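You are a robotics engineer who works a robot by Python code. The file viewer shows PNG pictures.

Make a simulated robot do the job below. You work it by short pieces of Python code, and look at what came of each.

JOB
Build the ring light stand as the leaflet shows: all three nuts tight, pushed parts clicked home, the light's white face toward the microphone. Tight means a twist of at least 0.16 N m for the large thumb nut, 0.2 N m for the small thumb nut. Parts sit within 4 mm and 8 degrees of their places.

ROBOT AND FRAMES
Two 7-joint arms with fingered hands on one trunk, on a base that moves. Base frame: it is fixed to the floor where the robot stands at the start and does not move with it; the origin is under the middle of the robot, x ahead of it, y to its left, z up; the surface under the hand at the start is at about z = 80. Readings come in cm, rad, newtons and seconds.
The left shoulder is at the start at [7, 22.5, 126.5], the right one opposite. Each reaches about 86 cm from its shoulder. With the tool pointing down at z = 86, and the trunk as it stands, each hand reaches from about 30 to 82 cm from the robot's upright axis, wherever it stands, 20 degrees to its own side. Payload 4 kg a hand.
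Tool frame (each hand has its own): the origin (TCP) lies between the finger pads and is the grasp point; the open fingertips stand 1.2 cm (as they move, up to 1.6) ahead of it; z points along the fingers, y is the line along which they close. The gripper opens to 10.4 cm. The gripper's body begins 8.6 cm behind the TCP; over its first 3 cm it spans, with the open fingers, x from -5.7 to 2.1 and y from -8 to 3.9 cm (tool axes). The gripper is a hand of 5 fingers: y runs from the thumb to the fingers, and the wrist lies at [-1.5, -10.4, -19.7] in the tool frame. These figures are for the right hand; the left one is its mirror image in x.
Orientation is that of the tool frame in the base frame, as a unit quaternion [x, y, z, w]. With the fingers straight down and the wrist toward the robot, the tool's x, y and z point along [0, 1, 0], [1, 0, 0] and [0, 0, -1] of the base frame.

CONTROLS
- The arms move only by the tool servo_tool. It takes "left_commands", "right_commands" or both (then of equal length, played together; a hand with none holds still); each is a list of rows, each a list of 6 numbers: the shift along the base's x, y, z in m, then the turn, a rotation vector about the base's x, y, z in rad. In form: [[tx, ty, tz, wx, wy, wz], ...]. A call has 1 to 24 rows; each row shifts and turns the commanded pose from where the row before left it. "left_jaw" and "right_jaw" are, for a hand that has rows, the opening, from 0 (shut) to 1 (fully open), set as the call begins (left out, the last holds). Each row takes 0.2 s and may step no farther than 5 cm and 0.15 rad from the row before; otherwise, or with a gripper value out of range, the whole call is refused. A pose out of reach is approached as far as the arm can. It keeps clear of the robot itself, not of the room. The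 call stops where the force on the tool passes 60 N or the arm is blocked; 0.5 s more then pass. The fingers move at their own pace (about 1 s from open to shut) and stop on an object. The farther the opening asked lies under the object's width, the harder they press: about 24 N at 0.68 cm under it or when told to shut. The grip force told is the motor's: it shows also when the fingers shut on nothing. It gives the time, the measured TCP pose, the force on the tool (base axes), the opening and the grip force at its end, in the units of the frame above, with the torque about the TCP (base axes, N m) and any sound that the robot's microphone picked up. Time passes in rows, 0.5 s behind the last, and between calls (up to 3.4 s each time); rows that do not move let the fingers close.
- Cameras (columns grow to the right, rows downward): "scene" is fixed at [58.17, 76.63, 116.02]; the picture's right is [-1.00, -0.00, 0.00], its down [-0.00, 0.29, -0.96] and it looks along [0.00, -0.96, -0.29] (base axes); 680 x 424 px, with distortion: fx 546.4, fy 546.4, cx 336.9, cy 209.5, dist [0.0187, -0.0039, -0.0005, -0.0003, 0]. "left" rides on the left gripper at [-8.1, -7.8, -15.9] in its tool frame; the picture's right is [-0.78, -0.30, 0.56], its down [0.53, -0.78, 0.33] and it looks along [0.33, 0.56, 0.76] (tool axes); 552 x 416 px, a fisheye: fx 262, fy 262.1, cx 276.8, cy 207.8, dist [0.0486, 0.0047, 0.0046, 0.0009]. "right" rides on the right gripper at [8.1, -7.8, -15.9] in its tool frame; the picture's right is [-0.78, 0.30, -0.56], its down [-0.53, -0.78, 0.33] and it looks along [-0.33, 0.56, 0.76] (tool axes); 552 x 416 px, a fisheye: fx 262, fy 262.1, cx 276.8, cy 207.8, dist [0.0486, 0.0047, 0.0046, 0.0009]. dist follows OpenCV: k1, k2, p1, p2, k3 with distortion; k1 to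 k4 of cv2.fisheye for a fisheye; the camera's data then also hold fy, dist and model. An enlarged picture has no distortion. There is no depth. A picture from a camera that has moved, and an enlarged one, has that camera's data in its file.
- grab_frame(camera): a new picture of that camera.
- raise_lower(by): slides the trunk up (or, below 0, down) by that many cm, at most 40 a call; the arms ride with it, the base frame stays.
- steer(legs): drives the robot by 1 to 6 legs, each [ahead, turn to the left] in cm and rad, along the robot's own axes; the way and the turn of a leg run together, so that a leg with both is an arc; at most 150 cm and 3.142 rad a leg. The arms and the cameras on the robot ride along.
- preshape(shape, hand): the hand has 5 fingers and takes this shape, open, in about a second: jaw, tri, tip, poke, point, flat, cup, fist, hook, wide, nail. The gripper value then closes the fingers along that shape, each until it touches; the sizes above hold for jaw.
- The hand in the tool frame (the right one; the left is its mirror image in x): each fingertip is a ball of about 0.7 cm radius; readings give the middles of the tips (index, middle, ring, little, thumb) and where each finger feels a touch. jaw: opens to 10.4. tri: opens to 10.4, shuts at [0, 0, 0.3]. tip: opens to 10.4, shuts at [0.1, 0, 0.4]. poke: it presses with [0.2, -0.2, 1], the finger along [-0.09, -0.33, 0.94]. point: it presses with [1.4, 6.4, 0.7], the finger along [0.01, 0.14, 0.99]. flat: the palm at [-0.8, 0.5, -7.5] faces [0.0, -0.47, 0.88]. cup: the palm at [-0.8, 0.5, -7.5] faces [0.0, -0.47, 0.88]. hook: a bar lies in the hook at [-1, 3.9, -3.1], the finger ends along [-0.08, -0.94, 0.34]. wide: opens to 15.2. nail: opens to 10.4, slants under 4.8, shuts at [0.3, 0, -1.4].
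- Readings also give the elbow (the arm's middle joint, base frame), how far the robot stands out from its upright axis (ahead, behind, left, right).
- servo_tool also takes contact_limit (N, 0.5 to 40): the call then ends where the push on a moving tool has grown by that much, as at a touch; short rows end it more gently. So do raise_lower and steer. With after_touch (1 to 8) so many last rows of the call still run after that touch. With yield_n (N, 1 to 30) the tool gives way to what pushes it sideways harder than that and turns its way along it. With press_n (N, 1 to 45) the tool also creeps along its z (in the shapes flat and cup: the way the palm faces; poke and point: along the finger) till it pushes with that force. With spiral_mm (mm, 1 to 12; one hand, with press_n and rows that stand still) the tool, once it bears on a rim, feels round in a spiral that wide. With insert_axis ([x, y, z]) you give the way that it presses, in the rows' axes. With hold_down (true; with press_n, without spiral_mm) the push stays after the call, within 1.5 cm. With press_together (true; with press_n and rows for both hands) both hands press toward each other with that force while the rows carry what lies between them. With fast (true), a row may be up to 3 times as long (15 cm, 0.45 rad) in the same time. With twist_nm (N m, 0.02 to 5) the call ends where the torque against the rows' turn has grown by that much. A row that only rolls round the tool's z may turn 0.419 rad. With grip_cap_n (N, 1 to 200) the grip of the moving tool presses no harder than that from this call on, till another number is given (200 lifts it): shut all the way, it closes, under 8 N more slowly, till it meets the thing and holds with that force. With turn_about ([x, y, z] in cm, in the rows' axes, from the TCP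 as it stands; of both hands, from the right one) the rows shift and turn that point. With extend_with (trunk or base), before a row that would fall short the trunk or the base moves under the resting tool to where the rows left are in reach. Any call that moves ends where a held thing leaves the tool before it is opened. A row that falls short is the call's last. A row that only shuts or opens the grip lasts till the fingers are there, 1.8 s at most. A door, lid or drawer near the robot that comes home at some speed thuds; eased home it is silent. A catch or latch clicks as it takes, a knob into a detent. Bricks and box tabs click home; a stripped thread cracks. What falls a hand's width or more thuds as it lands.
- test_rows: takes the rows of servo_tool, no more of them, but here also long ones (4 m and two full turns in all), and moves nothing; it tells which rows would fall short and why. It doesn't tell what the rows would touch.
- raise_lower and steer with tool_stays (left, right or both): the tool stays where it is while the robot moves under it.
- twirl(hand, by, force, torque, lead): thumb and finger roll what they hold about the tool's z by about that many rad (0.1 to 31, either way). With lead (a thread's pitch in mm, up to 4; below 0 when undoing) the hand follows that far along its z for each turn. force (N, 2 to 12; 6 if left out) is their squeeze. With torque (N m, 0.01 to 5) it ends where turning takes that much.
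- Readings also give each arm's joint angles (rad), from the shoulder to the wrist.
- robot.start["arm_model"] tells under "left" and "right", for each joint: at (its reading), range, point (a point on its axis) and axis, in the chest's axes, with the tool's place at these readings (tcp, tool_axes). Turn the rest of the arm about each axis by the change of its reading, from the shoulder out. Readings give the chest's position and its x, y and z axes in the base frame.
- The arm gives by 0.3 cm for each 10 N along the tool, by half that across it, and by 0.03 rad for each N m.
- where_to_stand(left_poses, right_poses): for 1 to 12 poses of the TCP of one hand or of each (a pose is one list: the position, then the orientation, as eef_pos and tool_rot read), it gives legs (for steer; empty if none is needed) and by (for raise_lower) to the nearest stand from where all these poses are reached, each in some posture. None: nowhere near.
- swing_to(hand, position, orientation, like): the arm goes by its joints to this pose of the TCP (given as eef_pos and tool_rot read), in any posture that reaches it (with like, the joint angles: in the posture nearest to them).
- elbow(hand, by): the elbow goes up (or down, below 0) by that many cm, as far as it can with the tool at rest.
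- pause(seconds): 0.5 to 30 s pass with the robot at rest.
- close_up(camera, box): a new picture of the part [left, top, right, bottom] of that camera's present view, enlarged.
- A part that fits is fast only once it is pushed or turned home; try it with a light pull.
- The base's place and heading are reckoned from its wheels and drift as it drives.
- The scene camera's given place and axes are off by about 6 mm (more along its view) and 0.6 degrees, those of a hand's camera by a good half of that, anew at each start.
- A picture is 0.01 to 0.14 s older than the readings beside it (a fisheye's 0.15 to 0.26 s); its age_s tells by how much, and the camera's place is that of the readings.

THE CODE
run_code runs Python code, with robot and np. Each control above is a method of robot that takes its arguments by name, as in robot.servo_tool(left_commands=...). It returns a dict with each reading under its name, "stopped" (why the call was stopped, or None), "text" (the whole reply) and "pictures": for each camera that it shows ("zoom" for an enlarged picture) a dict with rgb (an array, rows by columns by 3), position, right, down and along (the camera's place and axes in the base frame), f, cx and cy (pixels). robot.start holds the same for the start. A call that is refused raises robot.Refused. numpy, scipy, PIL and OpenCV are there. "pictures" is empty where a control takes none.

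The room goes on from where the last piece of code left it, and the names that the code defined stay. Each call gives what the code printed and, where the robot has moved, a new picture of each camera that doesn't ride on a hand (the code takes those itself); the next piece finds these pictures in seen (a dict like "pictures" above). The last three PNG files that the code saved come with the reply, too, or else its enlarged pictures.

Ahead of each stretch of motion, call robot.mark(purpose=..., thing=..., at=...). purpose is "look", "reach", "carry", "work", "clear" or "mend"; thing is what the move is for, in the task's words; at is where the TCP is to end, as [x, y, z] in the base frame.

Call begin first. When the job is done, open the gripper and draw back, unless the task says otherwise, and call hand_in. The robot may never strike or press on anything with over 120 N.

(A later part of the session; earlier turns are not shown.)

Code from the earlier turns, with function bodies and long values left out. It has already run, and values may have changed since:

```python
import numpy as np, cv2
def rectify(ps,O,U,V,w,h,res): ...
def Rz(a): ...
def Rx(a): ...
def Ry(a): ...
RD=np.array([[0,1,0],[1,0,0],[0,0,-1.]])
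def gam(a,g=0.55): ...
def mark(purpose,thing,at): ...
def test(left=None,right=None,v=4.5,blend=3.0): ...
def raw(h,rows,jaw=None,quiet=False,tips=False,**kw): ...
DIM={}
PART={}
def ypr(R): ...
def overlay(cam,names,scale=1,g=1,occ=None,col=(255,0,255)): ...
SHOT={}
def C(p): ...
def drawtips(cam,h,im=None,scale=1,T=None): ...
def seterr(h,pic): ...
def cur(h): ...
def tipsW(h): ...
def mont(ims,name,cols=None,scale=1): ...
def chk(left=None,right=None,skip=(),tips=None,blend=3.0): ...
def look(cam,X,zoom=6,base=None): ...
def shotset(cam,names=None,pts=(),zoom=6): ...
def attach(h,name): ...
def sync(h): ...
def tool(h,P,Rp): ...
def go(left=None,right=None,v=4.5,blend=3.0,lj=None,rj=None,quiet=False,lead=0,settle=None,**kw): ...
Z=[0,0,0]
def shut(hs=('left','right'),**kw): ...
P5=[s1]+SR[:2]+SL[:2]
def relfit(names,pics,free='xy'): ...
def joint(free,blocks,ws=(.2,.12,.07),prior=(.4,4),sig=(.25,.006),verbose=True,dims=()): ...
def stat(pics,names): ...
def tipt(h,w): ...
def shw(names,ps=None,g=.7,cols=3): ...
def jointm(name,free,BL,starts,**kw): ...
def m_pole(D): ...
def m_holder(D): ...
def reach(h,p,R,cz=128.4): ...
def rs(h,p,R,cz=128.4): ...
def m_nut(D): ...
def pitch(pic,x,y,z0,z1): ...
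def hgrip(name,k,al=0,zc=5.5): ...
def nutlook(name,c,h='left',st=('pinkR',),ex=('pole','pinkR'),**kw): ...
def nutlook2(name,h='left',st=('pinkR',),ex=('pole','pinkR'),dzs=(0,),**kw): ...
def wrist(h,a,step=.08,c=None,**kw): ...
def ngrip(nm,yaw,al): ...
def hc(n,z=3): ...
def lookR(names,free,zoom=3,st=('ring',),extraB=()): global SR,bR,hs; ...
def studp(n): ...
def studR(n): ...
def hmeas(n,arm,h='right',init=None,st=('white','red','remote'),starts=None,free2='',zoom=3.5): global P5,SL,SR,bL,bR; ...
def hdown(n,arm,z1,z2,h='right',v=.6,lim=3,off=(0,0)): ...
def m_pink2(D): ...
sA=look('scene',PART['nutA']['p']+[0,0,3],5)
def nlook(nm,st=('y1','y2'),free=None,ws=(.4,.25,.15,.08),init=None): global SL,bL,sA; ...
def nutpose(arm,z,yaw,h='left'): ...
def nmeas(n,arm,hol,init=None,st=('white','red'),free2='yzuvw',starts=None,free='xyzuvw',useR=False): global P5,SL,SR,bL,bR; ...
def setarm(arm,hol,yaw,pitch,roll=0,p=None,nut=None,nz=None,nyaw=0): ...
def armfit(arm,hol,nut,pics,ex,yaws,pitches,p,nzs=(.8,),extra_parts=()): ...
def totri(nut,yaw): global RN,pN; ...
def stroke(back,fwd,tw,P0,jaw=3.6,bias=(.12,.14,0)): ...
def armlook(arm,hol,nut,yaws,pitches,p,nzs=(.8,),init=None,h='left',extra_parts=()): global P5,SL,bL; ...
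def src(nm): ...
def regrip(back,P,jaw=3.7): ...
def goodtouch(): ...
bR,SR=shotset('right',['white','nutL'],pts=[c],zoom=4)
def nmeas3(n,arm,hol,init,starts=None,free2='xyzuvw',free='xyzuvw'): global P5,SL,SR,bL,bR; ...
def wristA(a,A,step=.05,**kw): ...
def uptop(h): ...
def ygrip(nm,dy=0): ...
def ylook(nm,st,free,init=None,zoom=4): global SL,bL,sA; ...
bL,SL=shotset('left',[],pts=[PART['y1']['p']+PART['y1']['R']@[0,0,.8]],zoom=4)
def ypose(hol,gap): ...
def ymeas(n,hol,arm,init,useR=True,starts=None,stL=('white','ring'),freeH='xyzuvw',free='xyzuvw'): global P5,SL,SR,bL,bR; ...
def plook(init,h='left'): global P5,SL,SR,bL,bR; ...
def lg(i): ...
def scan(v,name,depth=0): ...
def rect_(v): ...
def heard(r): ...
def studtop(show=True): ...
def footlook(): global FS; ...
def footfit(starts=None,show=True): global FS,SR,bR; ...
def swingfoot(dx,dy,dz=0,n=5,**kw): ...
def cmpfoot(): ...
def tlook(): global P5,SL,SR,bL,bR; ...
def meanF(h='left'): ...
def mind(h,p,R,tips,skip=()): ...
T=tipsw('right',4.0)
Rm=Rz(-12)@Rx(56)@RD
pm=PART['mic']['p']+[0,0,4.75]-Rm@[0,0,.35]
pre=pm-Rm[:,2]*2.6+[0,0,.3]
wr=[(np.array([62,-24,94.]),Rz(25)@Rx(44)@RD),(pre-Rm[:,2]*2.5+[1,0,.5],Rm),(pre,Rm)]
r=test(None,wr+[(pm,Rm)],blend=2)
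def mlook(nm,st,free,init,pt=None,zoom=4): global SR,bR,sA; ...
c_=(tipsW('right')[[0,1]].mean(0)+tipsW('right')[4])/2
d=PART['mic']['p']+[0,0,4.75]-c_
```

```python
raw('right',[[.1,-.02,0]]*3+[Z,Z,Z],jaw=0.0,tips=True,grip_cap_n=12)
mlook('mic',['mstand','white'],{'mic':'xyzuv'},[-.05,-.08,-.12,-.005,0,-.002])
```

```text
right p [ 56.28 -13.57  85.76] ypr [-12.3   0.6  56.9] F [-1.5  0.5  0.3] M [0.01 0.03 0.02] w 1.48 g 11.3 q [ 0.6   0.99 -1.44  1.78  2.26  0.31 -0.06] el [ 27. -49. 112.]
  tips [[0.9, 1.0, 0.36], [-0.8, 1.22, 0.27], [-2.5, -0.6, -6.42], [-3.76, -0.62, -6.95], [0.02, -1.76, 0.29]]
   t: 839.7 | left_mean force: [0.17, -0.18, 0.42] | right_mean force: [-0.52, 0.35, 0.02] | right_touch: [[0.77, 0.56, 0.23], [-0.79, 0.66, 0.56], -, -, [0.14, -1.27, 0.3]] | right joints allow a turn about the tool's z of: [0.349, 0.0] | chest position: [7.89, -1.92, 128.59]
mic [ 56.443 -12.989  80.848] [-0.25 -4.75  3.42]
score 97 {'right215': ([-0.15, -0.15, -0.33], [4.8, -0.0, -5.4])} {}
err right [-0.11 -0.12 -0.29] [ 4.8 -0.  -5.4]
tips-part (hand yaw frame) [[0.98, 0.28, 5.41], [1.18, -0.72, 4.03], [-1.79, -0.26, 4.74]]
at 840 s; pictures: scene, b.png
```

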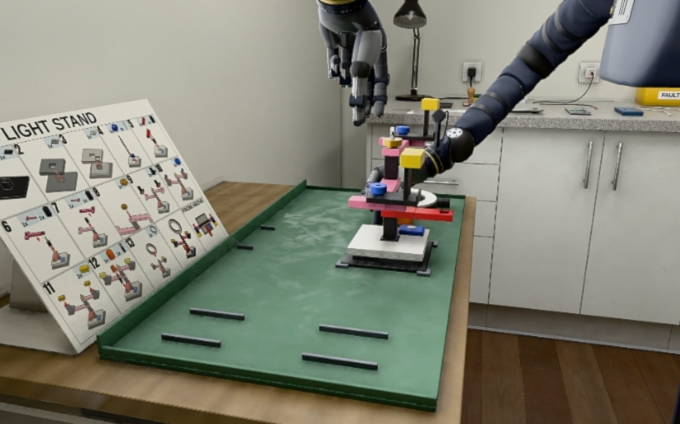

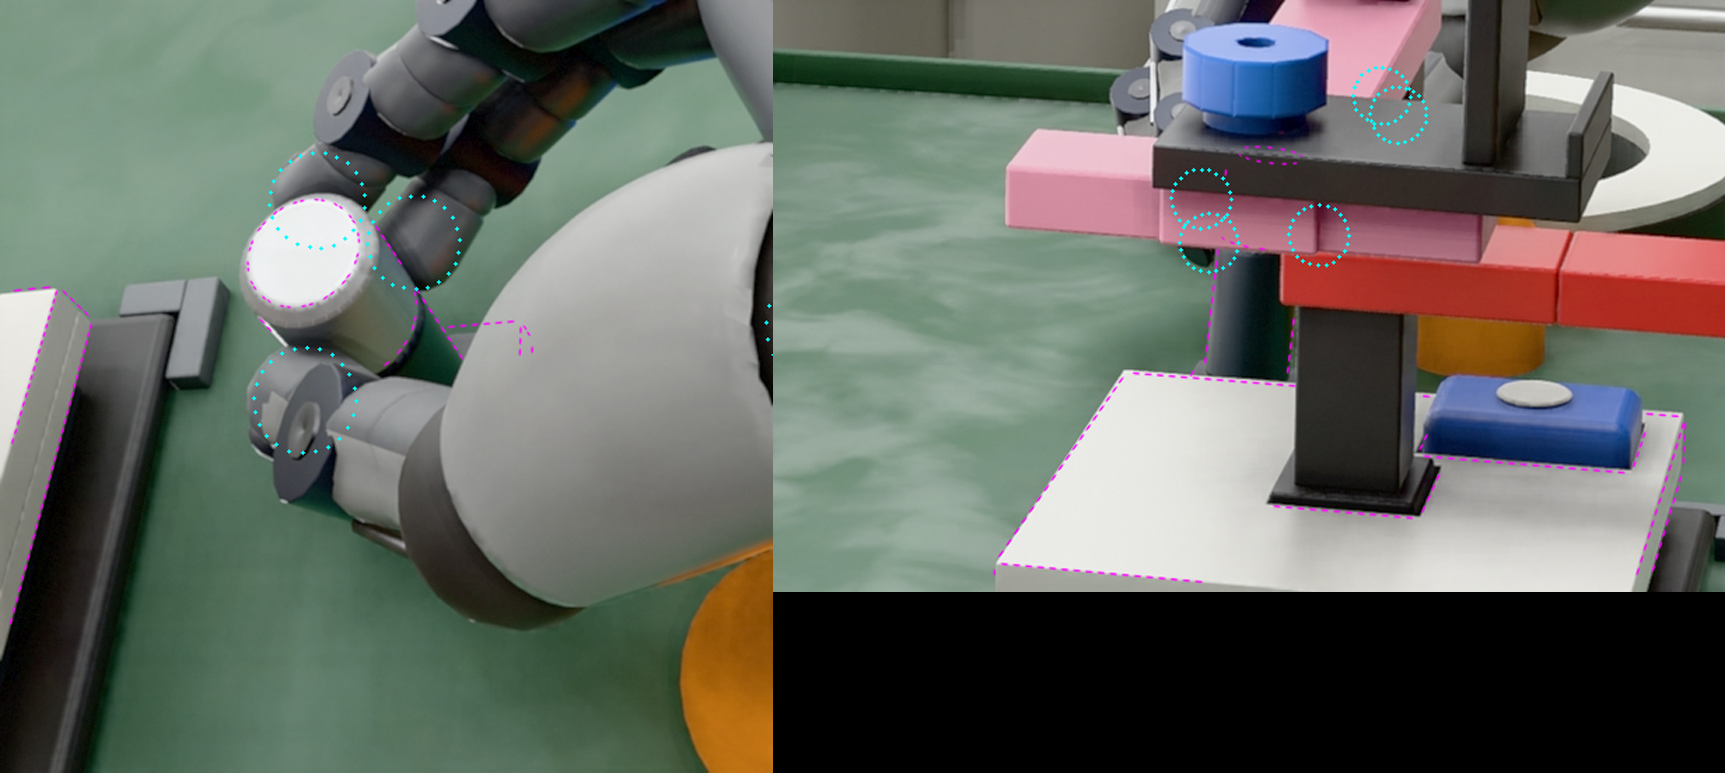

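```python
attach('right','mic'); Am=PART['mic']['R'][:,2]
def sock(): return PART['red']['p']+PART['red']['R']@[DIM['red']['sx'],0,1.18]
print(sock().round(2))
mark('carry','microphone',tool('right',sock()-[0,0,.9],np.eye(3))[0])
r=raw('right',[list(Am*.4)]*4+[Z],contact_limit=3,tips=True); sync('right')
mlook('mic',['mstand','white'],{'mic':'xyzuv'},SHOT[bR['shot']]); attach('right','mic')
pr,Rr=cur('right'); pt_,Rt_=tool('right',sock()+[0,0,.9],np.eye(3)); print(pt_.round(2),ypr(Rt_@RD.T).round(1),rs('right',pt_,Rt_))
wr=[(pr+[-1,-1.5,3.2],Rr),(np.array([45,-15.,91.5]),Rt_),(np.array([40,-11.,93.5]),Rt_),(pt_+[-2.6,-2.5,1],Rt_),(pt_+[0,0,.5],Rt_),(pt_,Rt_)]
chk(None,wr,skip=('mic',),blend=2.5); r=test(None,wr,blend=2.5)
```

```text
[42.87 -0.65 89.44]
right p [ 56.   -13.49  87.31] ypr [-12.4   0.5  57. ] F [-0.5 -1.  -0.3] M [-0.02 -0.04 -0.02] w 1.45 g 10.7 q [ 0.65  1.02 -1.49  1.84  2.34  0.33 -0.1 ] el [ 27. -50. 114.]
  tips [[0.9, 1.0, 0.36], [-0.9, 1.21, 0.43], [-2.48, -0.52, -6.4], [-3.7, -0.72, -7.18], [0.02, -1.76, 0.29]]
   t: 841.0 | right_touch: [[0.78, 0.53, 0.21], [-0.84, 0.69, 0.52], -, -, [-0.09, -1.33, 0.29]] | right joints allow a turn about the tool's z of: [0.349, 0.0] | chest position: [7.89, -1.93, 128.59]
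mic [ 56.317 -13.206  82.569] [-0.42 -5.97  4.41]
score 104 {'right216': ([-0.14, -0.29, -0.35], [-0.8, -0.3, -6.8])} {}
err right [-0.08 -0.36 -0.35] [-0.8 -0.3 -6.8]
tips-part (hand yaw frame) [[0.83, 0.22, 5.23], [1.03, -0.71, 3.68], [-1.94, -0.32, 4.55]]
[43.07 -0.82 95.05] [-12.6   5.3  51.1] (0.0, 0.13)
clear right {'red': (0.96, 'held', 29), 'mstand': (0.9, 'held', 0), 'h2': (1.14, 'palm', 29)}
12 rows: every row is in reach
right fingertips at the last pose, as now bent (base frame): [[43.3, -10.3, 95.8], [42.9, -11.3, 94.4], [38.9, -16.5, 97.6], [38.3, -17.5, 97.1], [40.5, -9.6, 95.4]]
at 841 s; pictures: scene, b.png
```

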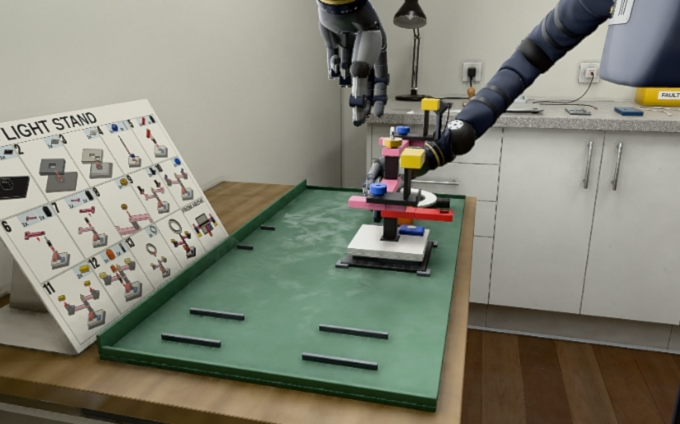

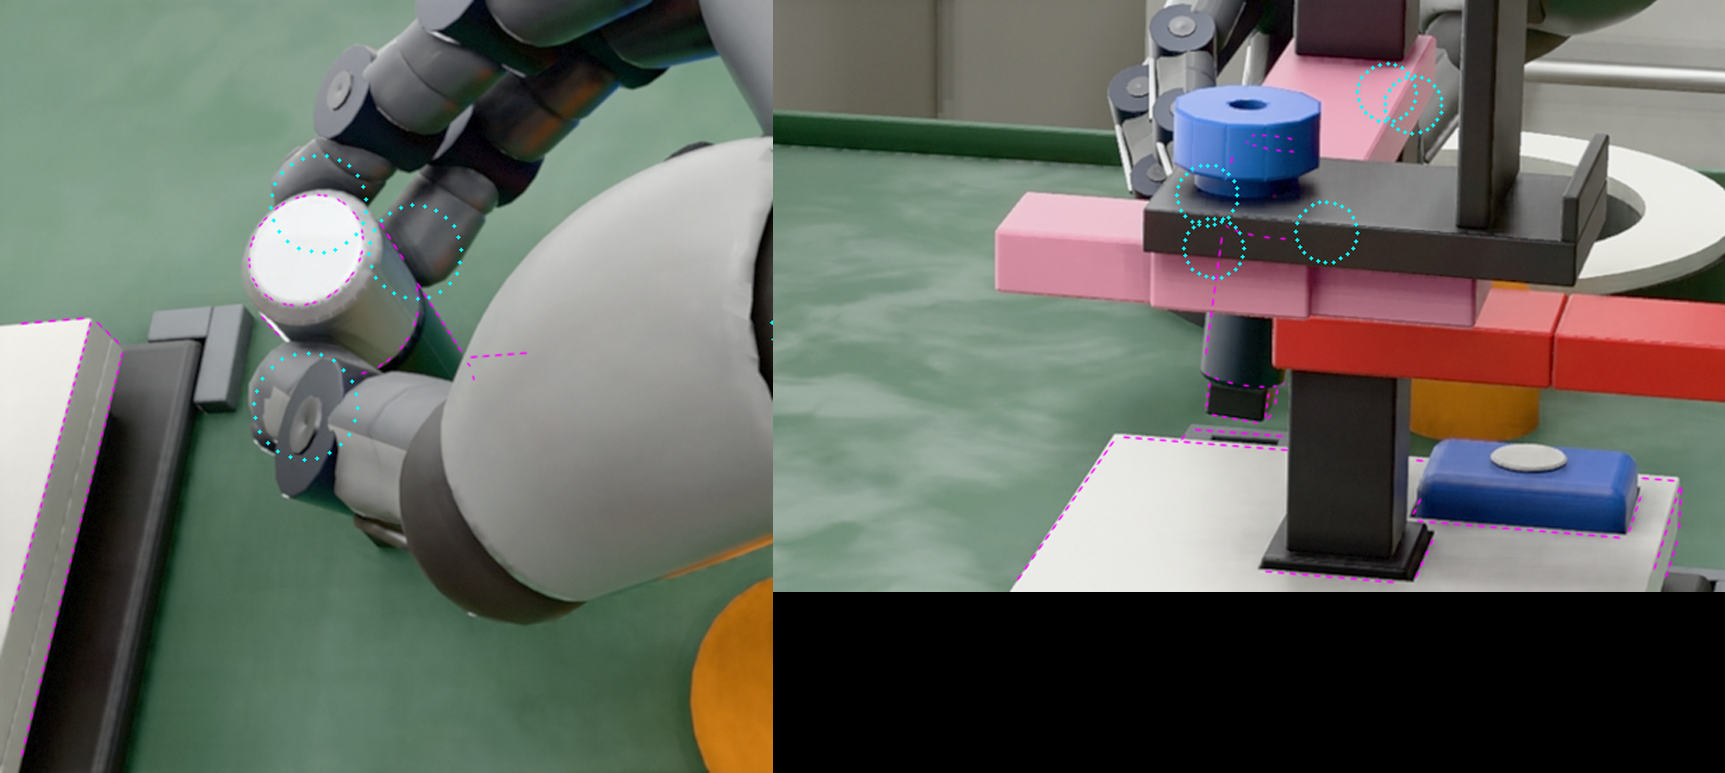

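```python
go(None,wr[:4],v=3.5,blend=2.5,quiet=True,settle=0)
go(None,wr[4:],v=.6,blend=.6,contact_limit=2.5); sync('right')
LINIT=np.array([.15,-.25,-.08,0,0,0.])
def smeas(n,other,init,starts=None,free='xyzuvw',c=None,freeO={'red':'xyzvw'}):
    global bL,SL,P5,bR,SR,LINIT
    q=PART[n]['p'].copy(); Rq=PART[n]['R'].copy(); c=q+[0,0,1.5] if c is None else c
    bR,SR=shotset('right',['white'],pts=[c],zoom=4); SHOT[bR['shot']]=np.array(init,float)
    bL,SL=shotset('left',['white','nutL'],pts=[c],zoom=6); SHOT[bL['shot']]=LINIT.copy()
    s1=look('scene',c+[1.5,0,0],6); P5=[s1,SR[0],SL[0]]
    for p in P5: p['occ']=list(PART)
    st=stat(SR,['white','remote'])+stat(SL,['white','remote','nutL'])
    BO=[(p,k) for p in P5 for k in other]
    joint(freeO,BO+st,ws=(.4,.25,.15,.08),prior=(.3,3),verbose=False)
    jointm(n,free,[(p,n) for p in P5]+BO+st,starts or [(q+d,Rq) for d in ([0,0,0],[-.25,0,0],[.25,0,0],[0,-.3,0],[0,.3,0])],ws=(.3,.15,.08),prior=(.5,6))
    seterr('right',bR); LINIT=SHOT[bL['shot']].copy()
    mont([overlay(C(p),[n]+list(other),1,.6) for p in P5],'b.png',3)
def micrel():
    Rr_=PART['red']['R']@Rz(180); print('plug-socket',((PART['mic']['p']-sock())@Rr_).round(3),ypr(Rr_.T@PART['mic']['R']).round(1),'red',sock().round(2),ypr(PART['red']['R']).round(1))
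smeas('mic',['red'],[0,0,-.1,0,0,0]); micrel()
```

```text
right p [42.86 -0.38 95.06] ypr [-12.7   5.7  50.9] F [ 0.4  0.3 -0.8] M [-0.06 -0.01 -0.05] w 1.33 g 8.4 q [ 0.95  0.78 -1.92  2.39  2.85  1.13 -0.49] el [ 35. -44. 114.]
   t: 846.7 | left_mean force: [0.09, -0.02, -0.08] | right_mean force: [-0.06, 0.06, -0.29] | right_touch: [[0.85, 0.53, 0.33], [-0.76, 0.69, 0.46], -, -, [-0.01, -1.31, 0.33]] | right joints allow a turn about the tool's z of: [0.0, -4.363] | chest position: [7.9, -1.92, 128.58]
172 [42.59 -0.11 90.4 ] [ 0.6  0.9 -1. ]
171 [42.59 -0.15 90.41] [ 0.1  1.  -1.5]
169 [42.59 -0.22 90.39] [ 0.5  0.7 -1.7]
169 [42.58 -0.25 90.4 ] [ 0.   1.2 -2.2]
161 [42.6  -0.31 90.35] [ 1.   0.8 -0.9]
{'left218': ([0.33, -0.22, -0.06], [-0.7, 1.0, -4.9]), 'right217': ([-0.09, -0.18, -0.03], [-3.8, 1.9, -3.0])}
err right [-0.1  -0.27 -0.07] [-3.8  1.9 -3. ]
plug-socket [-0.228  0.588  0.999] [ 0.8  0.6 -1. ] red [42.82 -0.7  89.4 ] [179.8  -0.2   0. ]
at 847 s; pictures: scene, b.png
```

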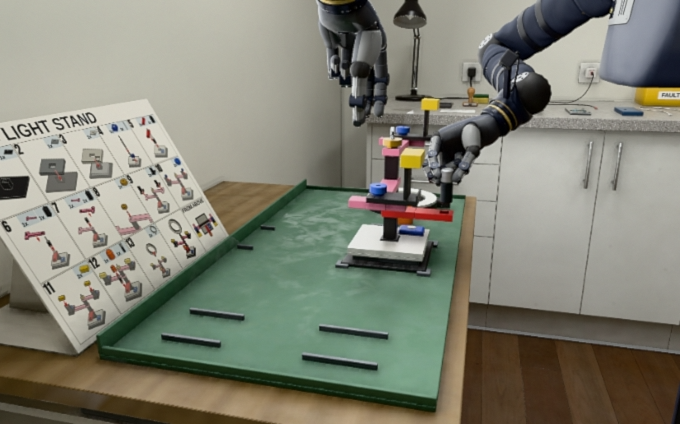

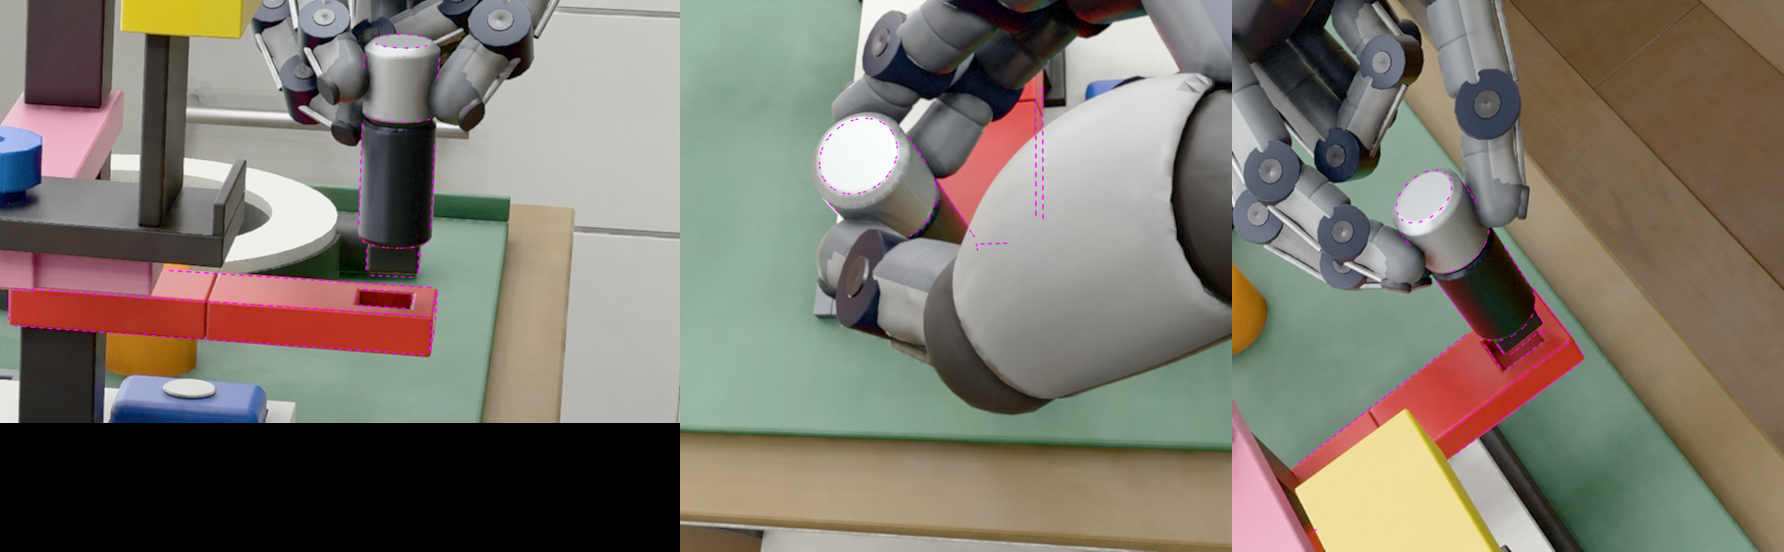

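```python
attach('right','mic')
p1,R1=tool('right',sock()+[-.03,.08,.35],Rz(-.2)); print((p1-cur('right')[0]).round(2))
go(None,[(p1,R1)],v=.3,contact_limit=2.5); sync('right')
smeas('mic',['red'],SHOT[bR['shot']]); micrel()
```

```text
[ 0.12 -0.6  -0.65]
right p [43.03 -1.07 94.69] ypr [-13.3   4.9  51.7] F [ 0.5 -0.8 -1.4] M [-0.01 -0.03 -0.01] w 1.3 g 8.0 q [ 0.92  0.8  -1.92  2.37  2.78  1.11 -0.46] el [ 34. -45. 113.]
   t: 848.7 | left_mean force: [-0.27, -0.03, 0.15] | right_mean force: [0.04, 0.0, 0.12] | right_touch: [[0.72, 0.62, 0.27], [-0.82, 0.66, 0.49], -, -, [0.08, -1.38, 0.33]] | right joints allow a turn about the tool's z of: [0.0, -4.363] | chest position: [7.9, -1.92, 128.58]
167 [42.74 -0.79 89.67] [ 1.2  1.2 -2.1]
166 [42.74 -0.79 89.67] [ 1.3  1.1 -2.1]
164 [42.74 -0.73 89.66] [ 0.8  1.  -1.2]
155 [42.74 -1.04 89.62] [-0.1  1.2 -2.3]
147 [42.9  -0.83 89.64] [ 0.3  0.2 -1.4]
{'right219': ([-0.09, -0.15, -0.03], [-1.5, 1.9, -3.4]), 'left220': ([0.31, -0.24, -0.03], [0.4, 0.5, -4.9])}
err right [-0.11 -0.2  -0.05] [-1.5  1.9 -3.4]
plug-socket [-0.08  -0.055  0.322] [ 1.1  1.4 -2.1] red [42.82 -0.73 89.35] [-179.9    0.3    0. ]
at 849 s; pictures: scene, b.png
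```

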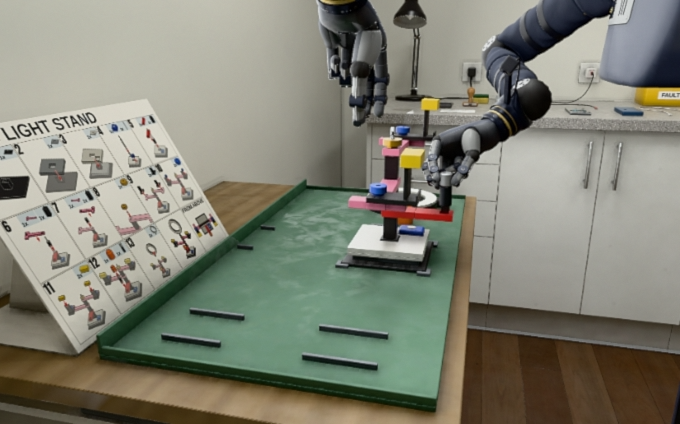

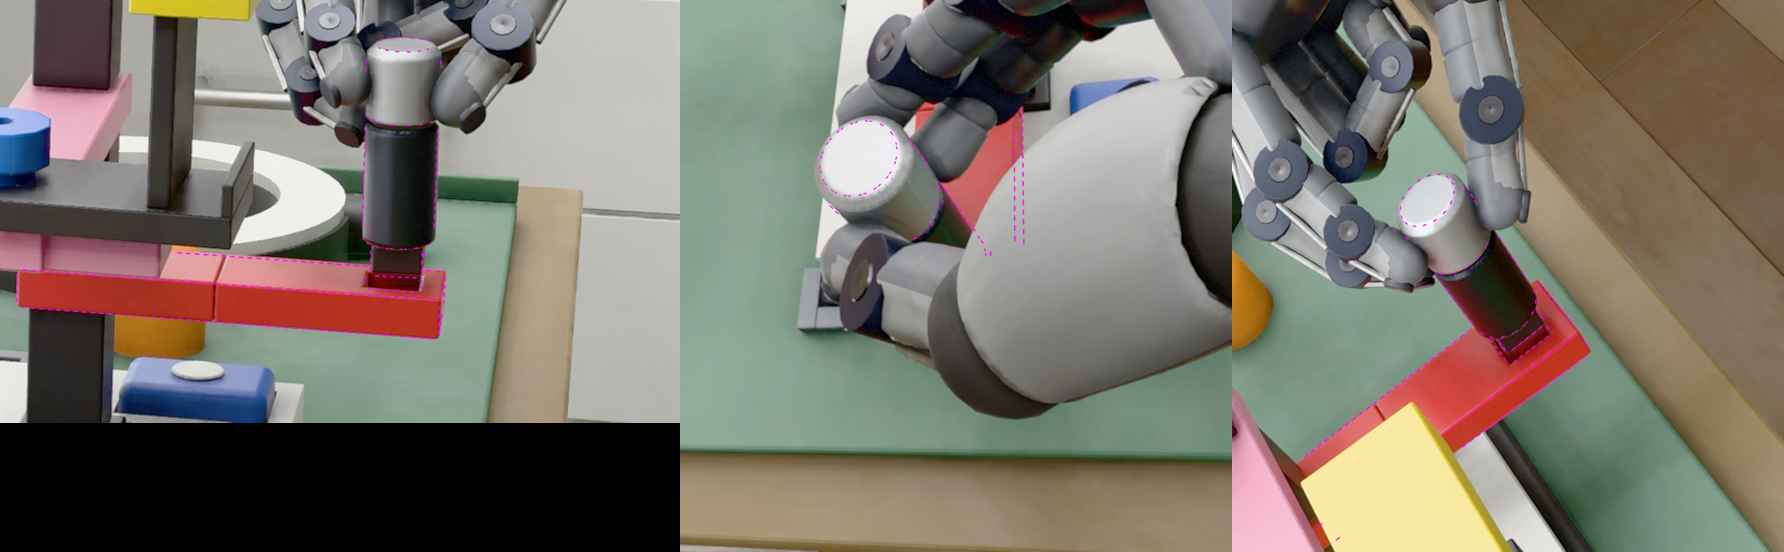

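```python
attach('right','mic'); z0=cur('right')[0].copy()
r=raw('right',[[.03,.01,-.08]]*2+[[0,0,-.12]]*9+[Z],tips=True,contact_limit=2.2); sync('right'); print((cur('right')[0]-z0).round(2))
smeas('mic',['red'],SHOT[bR['shot']],starts=[(PART['mic']['p']+[0,0,dz],PART['mic']['R']) for dz in (0,.2,-.2)]); micrel()
```

```text
right p [42.98 -1.08 94.02] ypr [-13.2   5.   51.9] F [-0.  -0.4  0.9] M [-0.02 -0.01 -0.02] w 1.38 g 9.5 q [ 0.91  0.8  -1.92  2.35  2.76  1.1  -0.45] el [ 34. -45. 113.]
  tips [[0.9, 1.0, 0.36], [-0.91, 1.19, 0.25], [-2.51, -0.38, -6.47], [-3.7, -0.72, -7.18], [0.16, -1.77, 0.32]]
   t: 851.1 | right_touch: [[0.67, 0.64, 0.33], [-0.85, 0.7, 0.56], -, -, [0.12, -1.24, 0.28]] | right joints allow a turn about the tool's z of: [0.0, -4.189] | chest position: [7.89, -1.92, 128.58] | stopped in row 10 (right hand): the force on the tool changed by as much as was asked; the commanded pose now lies on the row's line, as far along as the tool got
[-0.04 -0.08 -0.69]
167 [42.66 -0.71 89.  ] [ 0.3  2.9 -0.4]
166 [42.66 -0.72 88.99] [ 0.7  2.7 -0.3]
166 [42.67 -0.71 88.98] [ 0.6  2.7 -0.1]
{'left222': ([0.36, -0.23, -0.02], [0.1, 1.8, -4.6]), 'right221': ([-0.02, -0.06, -0.01], [-0.1, 2.7, -4.1])}
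err right [-0.04 -0.09 -0.04] [-0.1  2.7 -4.1]
plug-socket [-0.16   0.029 -0.12 ] [ 0.1  4.9 -0.4] red [42.81 -0.74 89.13] [-179.8    2.     0. ]
at 852 s; pictures: scene, b.png
```

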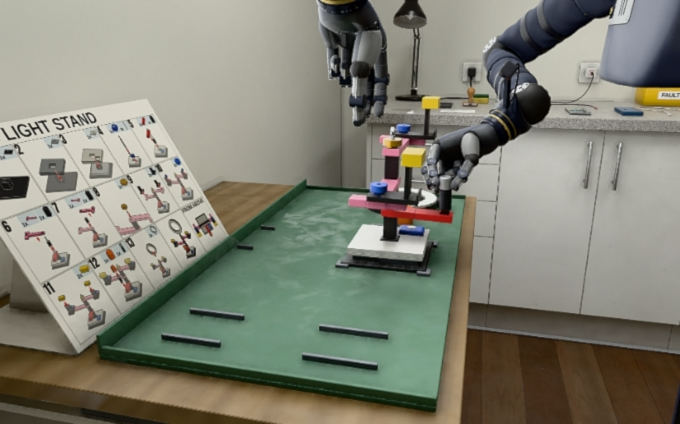

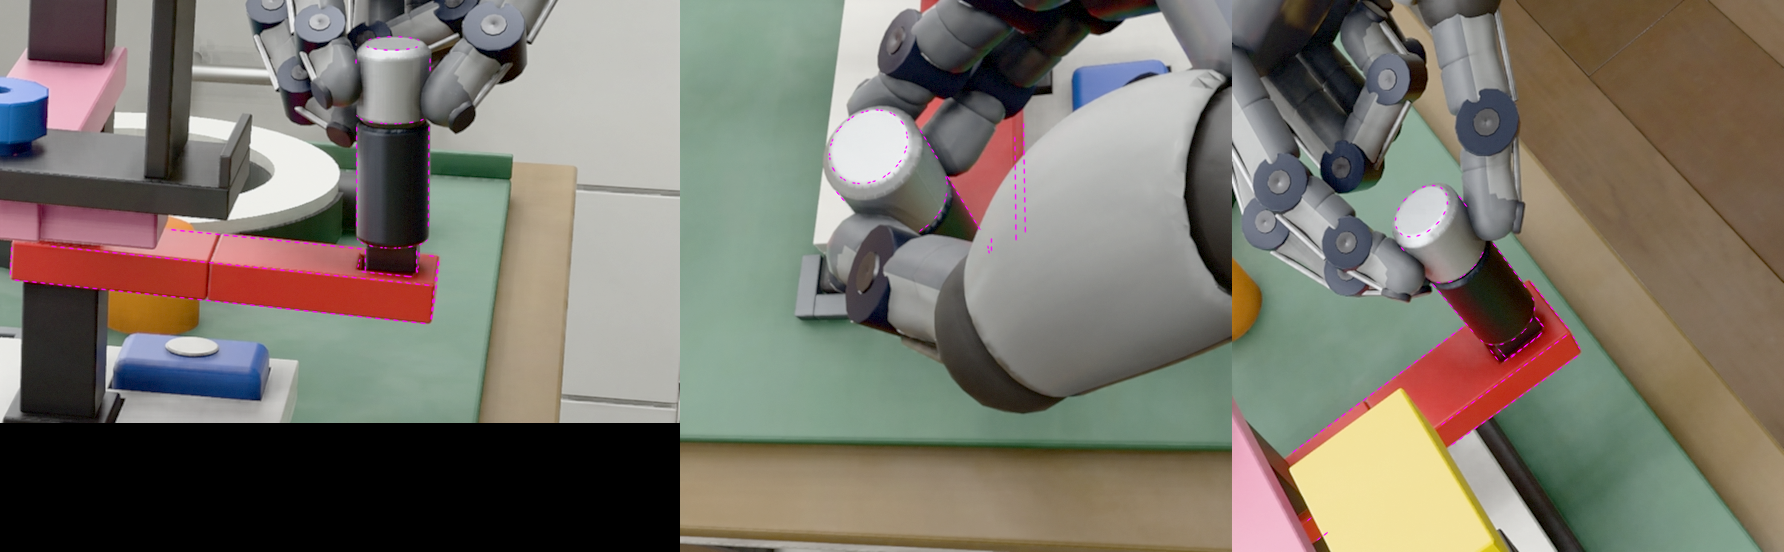

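```python
attach('right','mic'); mark('mend','microphone',cur('right')[0]-[0,0,.6])
raw('right',[[0,0,.12,0,-.004,0]]*3+[[0,0,.04,0,-.009,0]]*2+[Z,Z],contact_limit=2.5); sync('right')
PART['red']['R']=Rz(180)@Ry(.6)
smeas('mic',['red'],SHOT[bR['shot']]); micrel()
def micclose():
    a=rectify([C(P5[0])],[sock()[0]+1.6,sock()[1]+.7,sock()[2]+1.6],[-1,0,0],[0,0,-1],3.2,2.8,190); b=rectify([C(P5[2])],[sock()[0]+1.6,sock()[1]-1.6,sock()[2]],[-1,0,0],[0,1,0],3.2,3.2,190)
    mont([gam(a,.5),gam(b,.5)],'a.png',2)
micclose()
```

```text
right p [43.13 -0.7  94.39] ypr [-12.8   3.5  52.6] F [-0.2 -0.7  0.9] M [ 0.   -0.01  0.02] w 1.38 g 9.0 q [ 0.9   0.8  -1.92  2.36  2.73  1.1  -0.45] el [ 34. -45. 113.]
   t: 853.2 | left_mean force: [0.41, -0.33, -0.01] | right_mean force: [0.08, 0.32, -0.65] | right_touch: [[0.75, 0.58, 0.27], [-0.8, 0.67, 0.5], -, -, [-0.01, -1.27, 0.3]] | right joints allow a turn about the tool's z of: [0.0, -4.189] | chest position: [7.9, -1.92, 128.58]
164 [42.9  -0.5  89.38] [ 1.  -0.   0.2]
164 [42.9  -0.5  89.38] [ 1.3 -0.2  0.4]
163 [42.9  -0.5  89.38] [ 1.2 -0.2  0.4]
160 [42.87 -0.51 89.39] [ 0.1  0.6 -0.1]
148 [42.87  0.01 89.46] [1.  0.4 2.1]
{'left224': ([0.34, -0.29, -0.03], [0.9, 0.9, -4.8]), 'right223': ([-0.12, -0.05, -0.1], [-1.7, 3.2, -3.2])}
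err right [-0.16 -0.11 -0.14] [-1.7  3.2 -3.2]
plug-socket [0.085 0.169 0.05 ] [1.2 0.5 0.2] red [42.81 -0.67 89.33] [179.8   0.5   0. ]
at 853 s; pictures: scene, b.png, a.png
```

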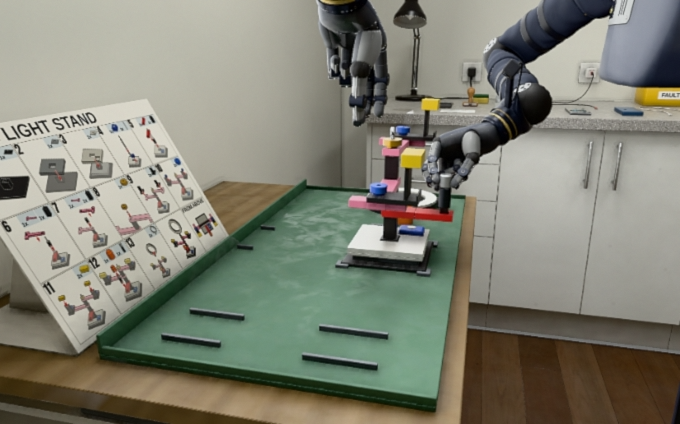

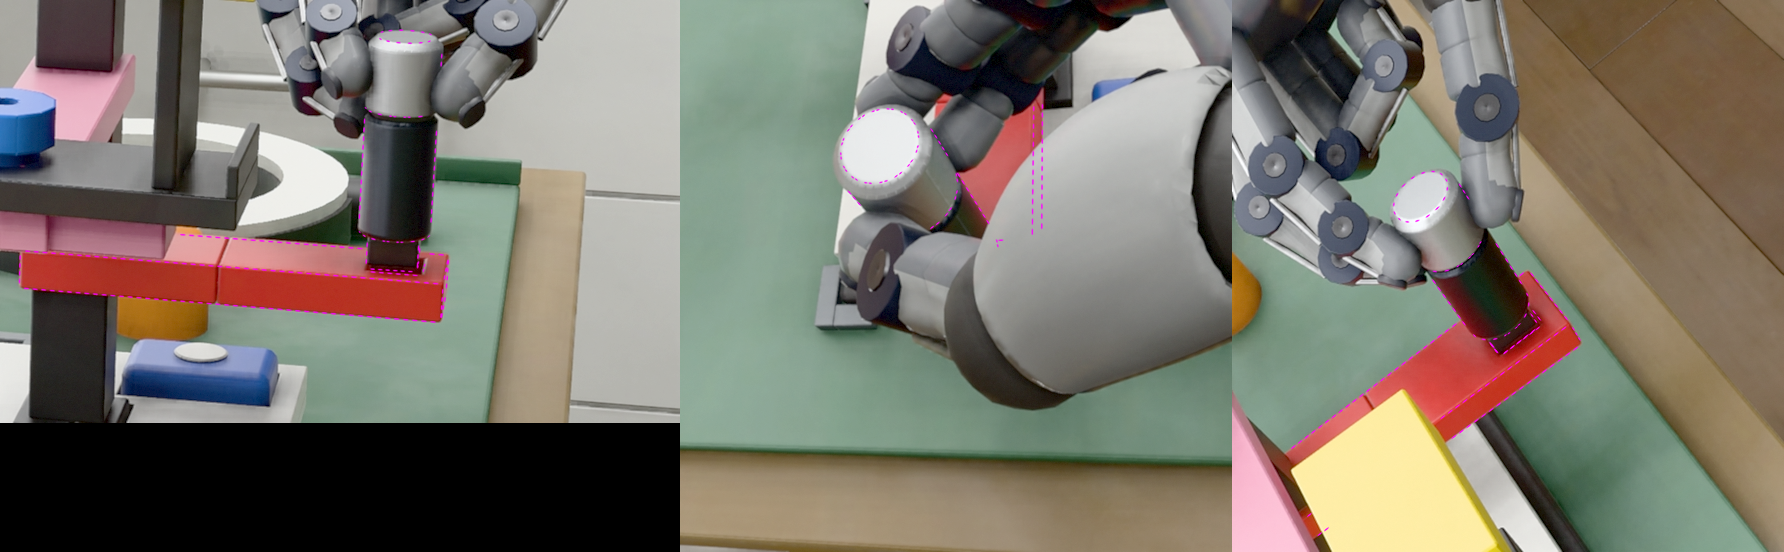

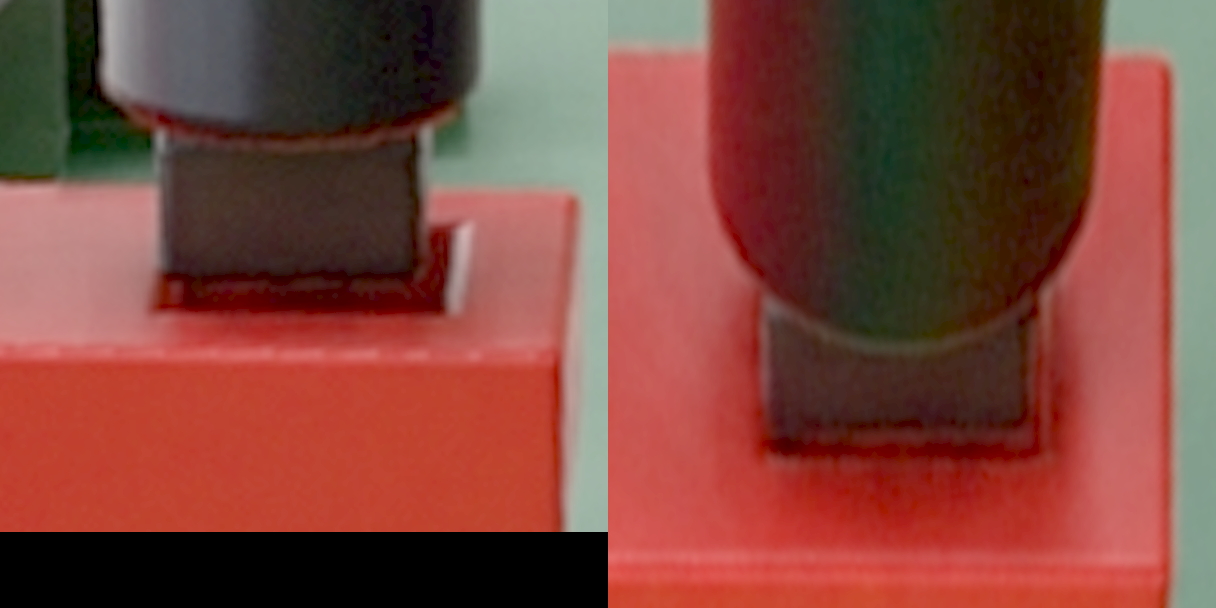

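```python
attach('right','mic')
raw('right',[[-.005,-.02,0,-.008,.005,0]]*2+[Z,Z],contact_limit=2.5); sync('right')
smeas('mic',['red'],SHOT[bR['shot']]); micrel(); micclose()
```

```text
right p [42.96 -0.91 94.47] ypr [-13.    3.7  51.5] F [-0.4  0.2  0.5] M [-0.01  0.02 -0.02] w 1.29 g 9.7 q [ 0.91  0.8  -1.92  2.37  2.75  1.12 -0.47] el [ 34. -45. 113.]
   t: 854.2 | left_mean force: [0.15, -0.26, 0.03] | right_mean force: [0.14, 0.0, -0.08] | right_touch: [[0.74, 0.47, 0.33], [-0.78, 0.7, 0.42], -, -, [-0.05, -1.26, 0.26]] | right joints allow a turn about the tool's z of: [0.0, -4.189] | chest position: [7.9, -1.92, 128.58]
164 [42.98 -0.81 89.38] [ 1.7 -1.8 -1.7]
162 [42.97 -0.72 89.38] [ 1.1 -1.6 -1. ]
155 [42.82 -0.83 89.39] [ 4.8 -0.1 -2. ]
151 [42.97 -0.92 89.34] [ 2.2 -1.3 -1.1]
149 [42.87 -0.74 89.46] [-2.4  1.2 -1.5]
{'left226': ([0.33, -0.27, -0.02], [1.2, 0.9, -4.6]), 'right225': ([0.01, -0.09, -0.02], [0.2, 3.0, -4.6])}
err right [-0.01 -0.13 -0.05] [ 0.2  3.  -4.6]
plug-socket [ 0.167 -0.127  0.066] [ 1.8 -1.2 -1.7] red [42.81 -0.68 89.32] [179.9   0.5   0. ]
at 854 s; pictures: scene, b.png, a.png
```

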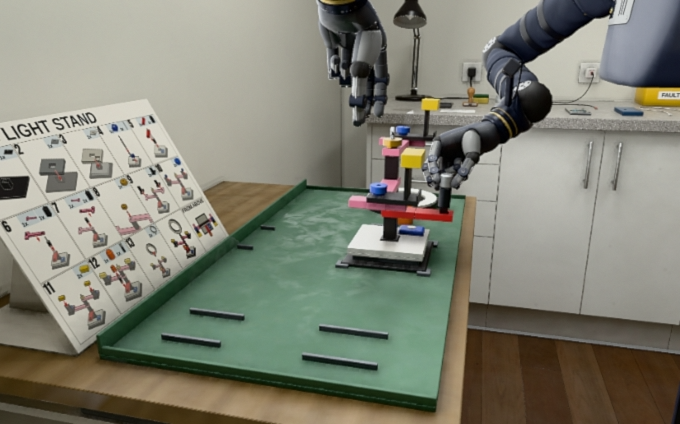

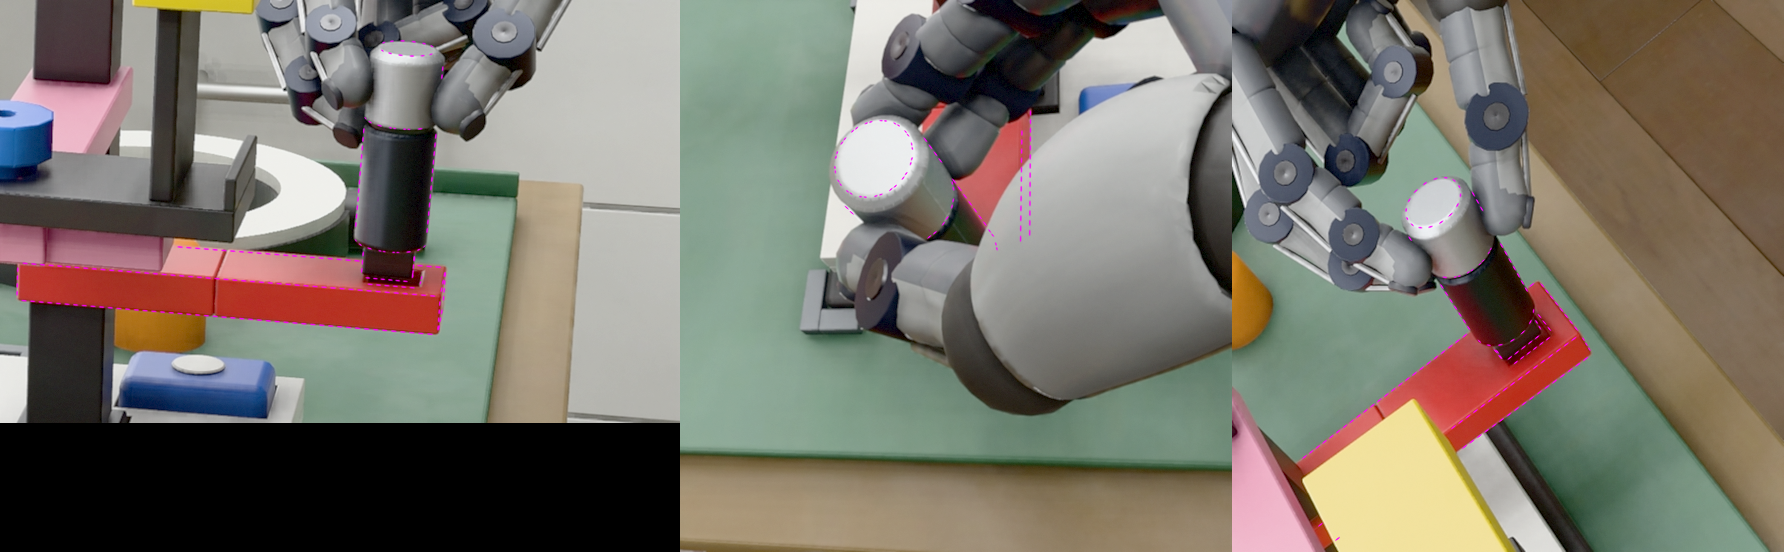

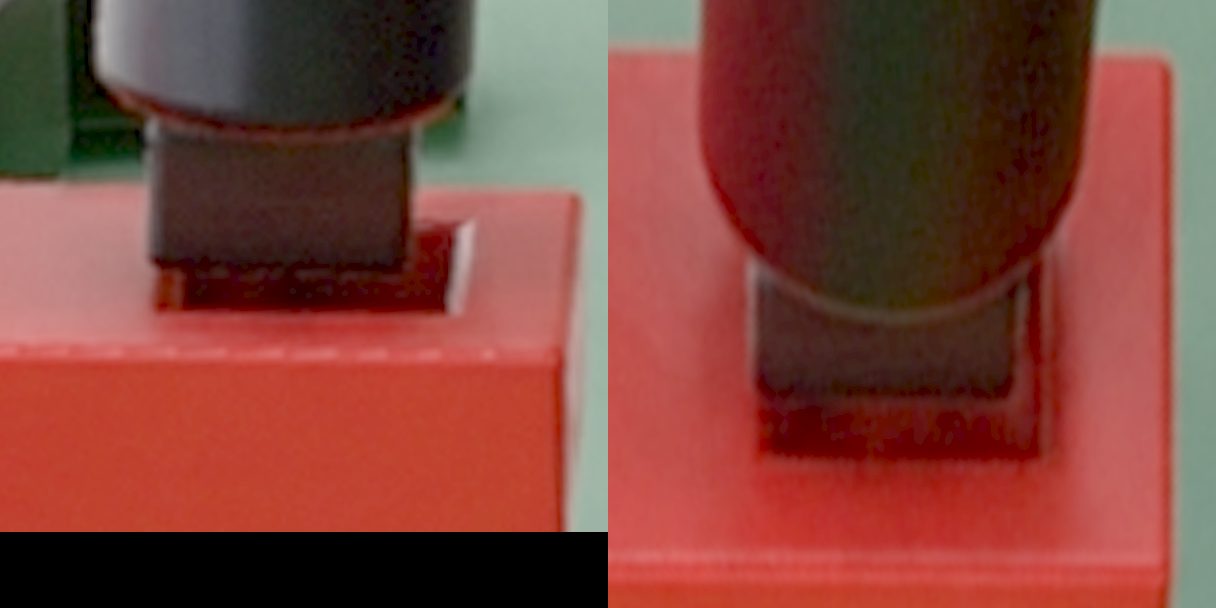

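```python
attach('right','mic'); z0=cur('right')[0].copy()
r=raw('right',[[-.02,.01,-.12]]*2+[[-.03,.01,-.05,0,.005,0]]*4+[[0,0,-.11]]*6+[Z],tips=True,contact_limit=2.2); sync('right'); print((cur('right')[0]-z0).round(2))
smeas('mic',['red'],SHOT[bR['shot']],starts=[(PART['mic']['p']+[0,0,dz],PART['mic']['R']) for dz in (0,.2,-.2)]); micrel(); micclose()
```

```text
right p [42.99 -0.89 94.16] ypr [-13.2   3.9  51.5] F [0.8 0.5 1.3] M [ 0.02 -0.05 -0.01] w 1.31 g 10.9 q [ 0.91  0.8  -1.92  2.36  2.76  1.11 -0.47] el [ 34. -44. 113.]
  tips [[0.87, 0.93, 0.42], [-0.87, 1.21, 0.41], [-2.51, -0.38, -6.47], [-3.7, -0.72, -7.18], [-0.17, -1.75, 0.3]]
   t: 855.7 | right_touch: [[0.68, 0.51, 0.27], [-0.95, 0.65, 0.44], -, -, [0.0, -1.28, 0.33]] | right joints allow a turn about the tool's z of: [0.0, -4.189] | chest position: [7.9, -1.92, 128.58] | stopped in row 5 (right hand): the force on the tool changed by as much as was asked; the commanded pose now lies on the row's line, as far along as the tool got
[-0.12  0.03 -0.4 ]
165 [43.   -0.74 89.16] [ 2.1 -2.  -0.9]
164 [42.99 -0.76 89.16] [ 2.  -2.  -1.3]
149 [43.01 -0.7  88.9 ] [ 0.1 -2.  -1.3]
{'right227': ([-0.01, -0.01, 0.03], [-0.5, 1.1, -4.5]), 'left228': ([0.35, -0.25, -0.04], [0.1, 1.6, -4.2])}
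err right [-0.   -0.06  0.02] [-0.5  1.1 -4.5]
plug-socket [ 0.179 -0.08  -0.078] [ 2.3 -0.6 -0.9] red [42.81 -0.66 89.23] [179.8   1.4  -0. ]
at 856 s; pictures: scene, b.png, a.png
```

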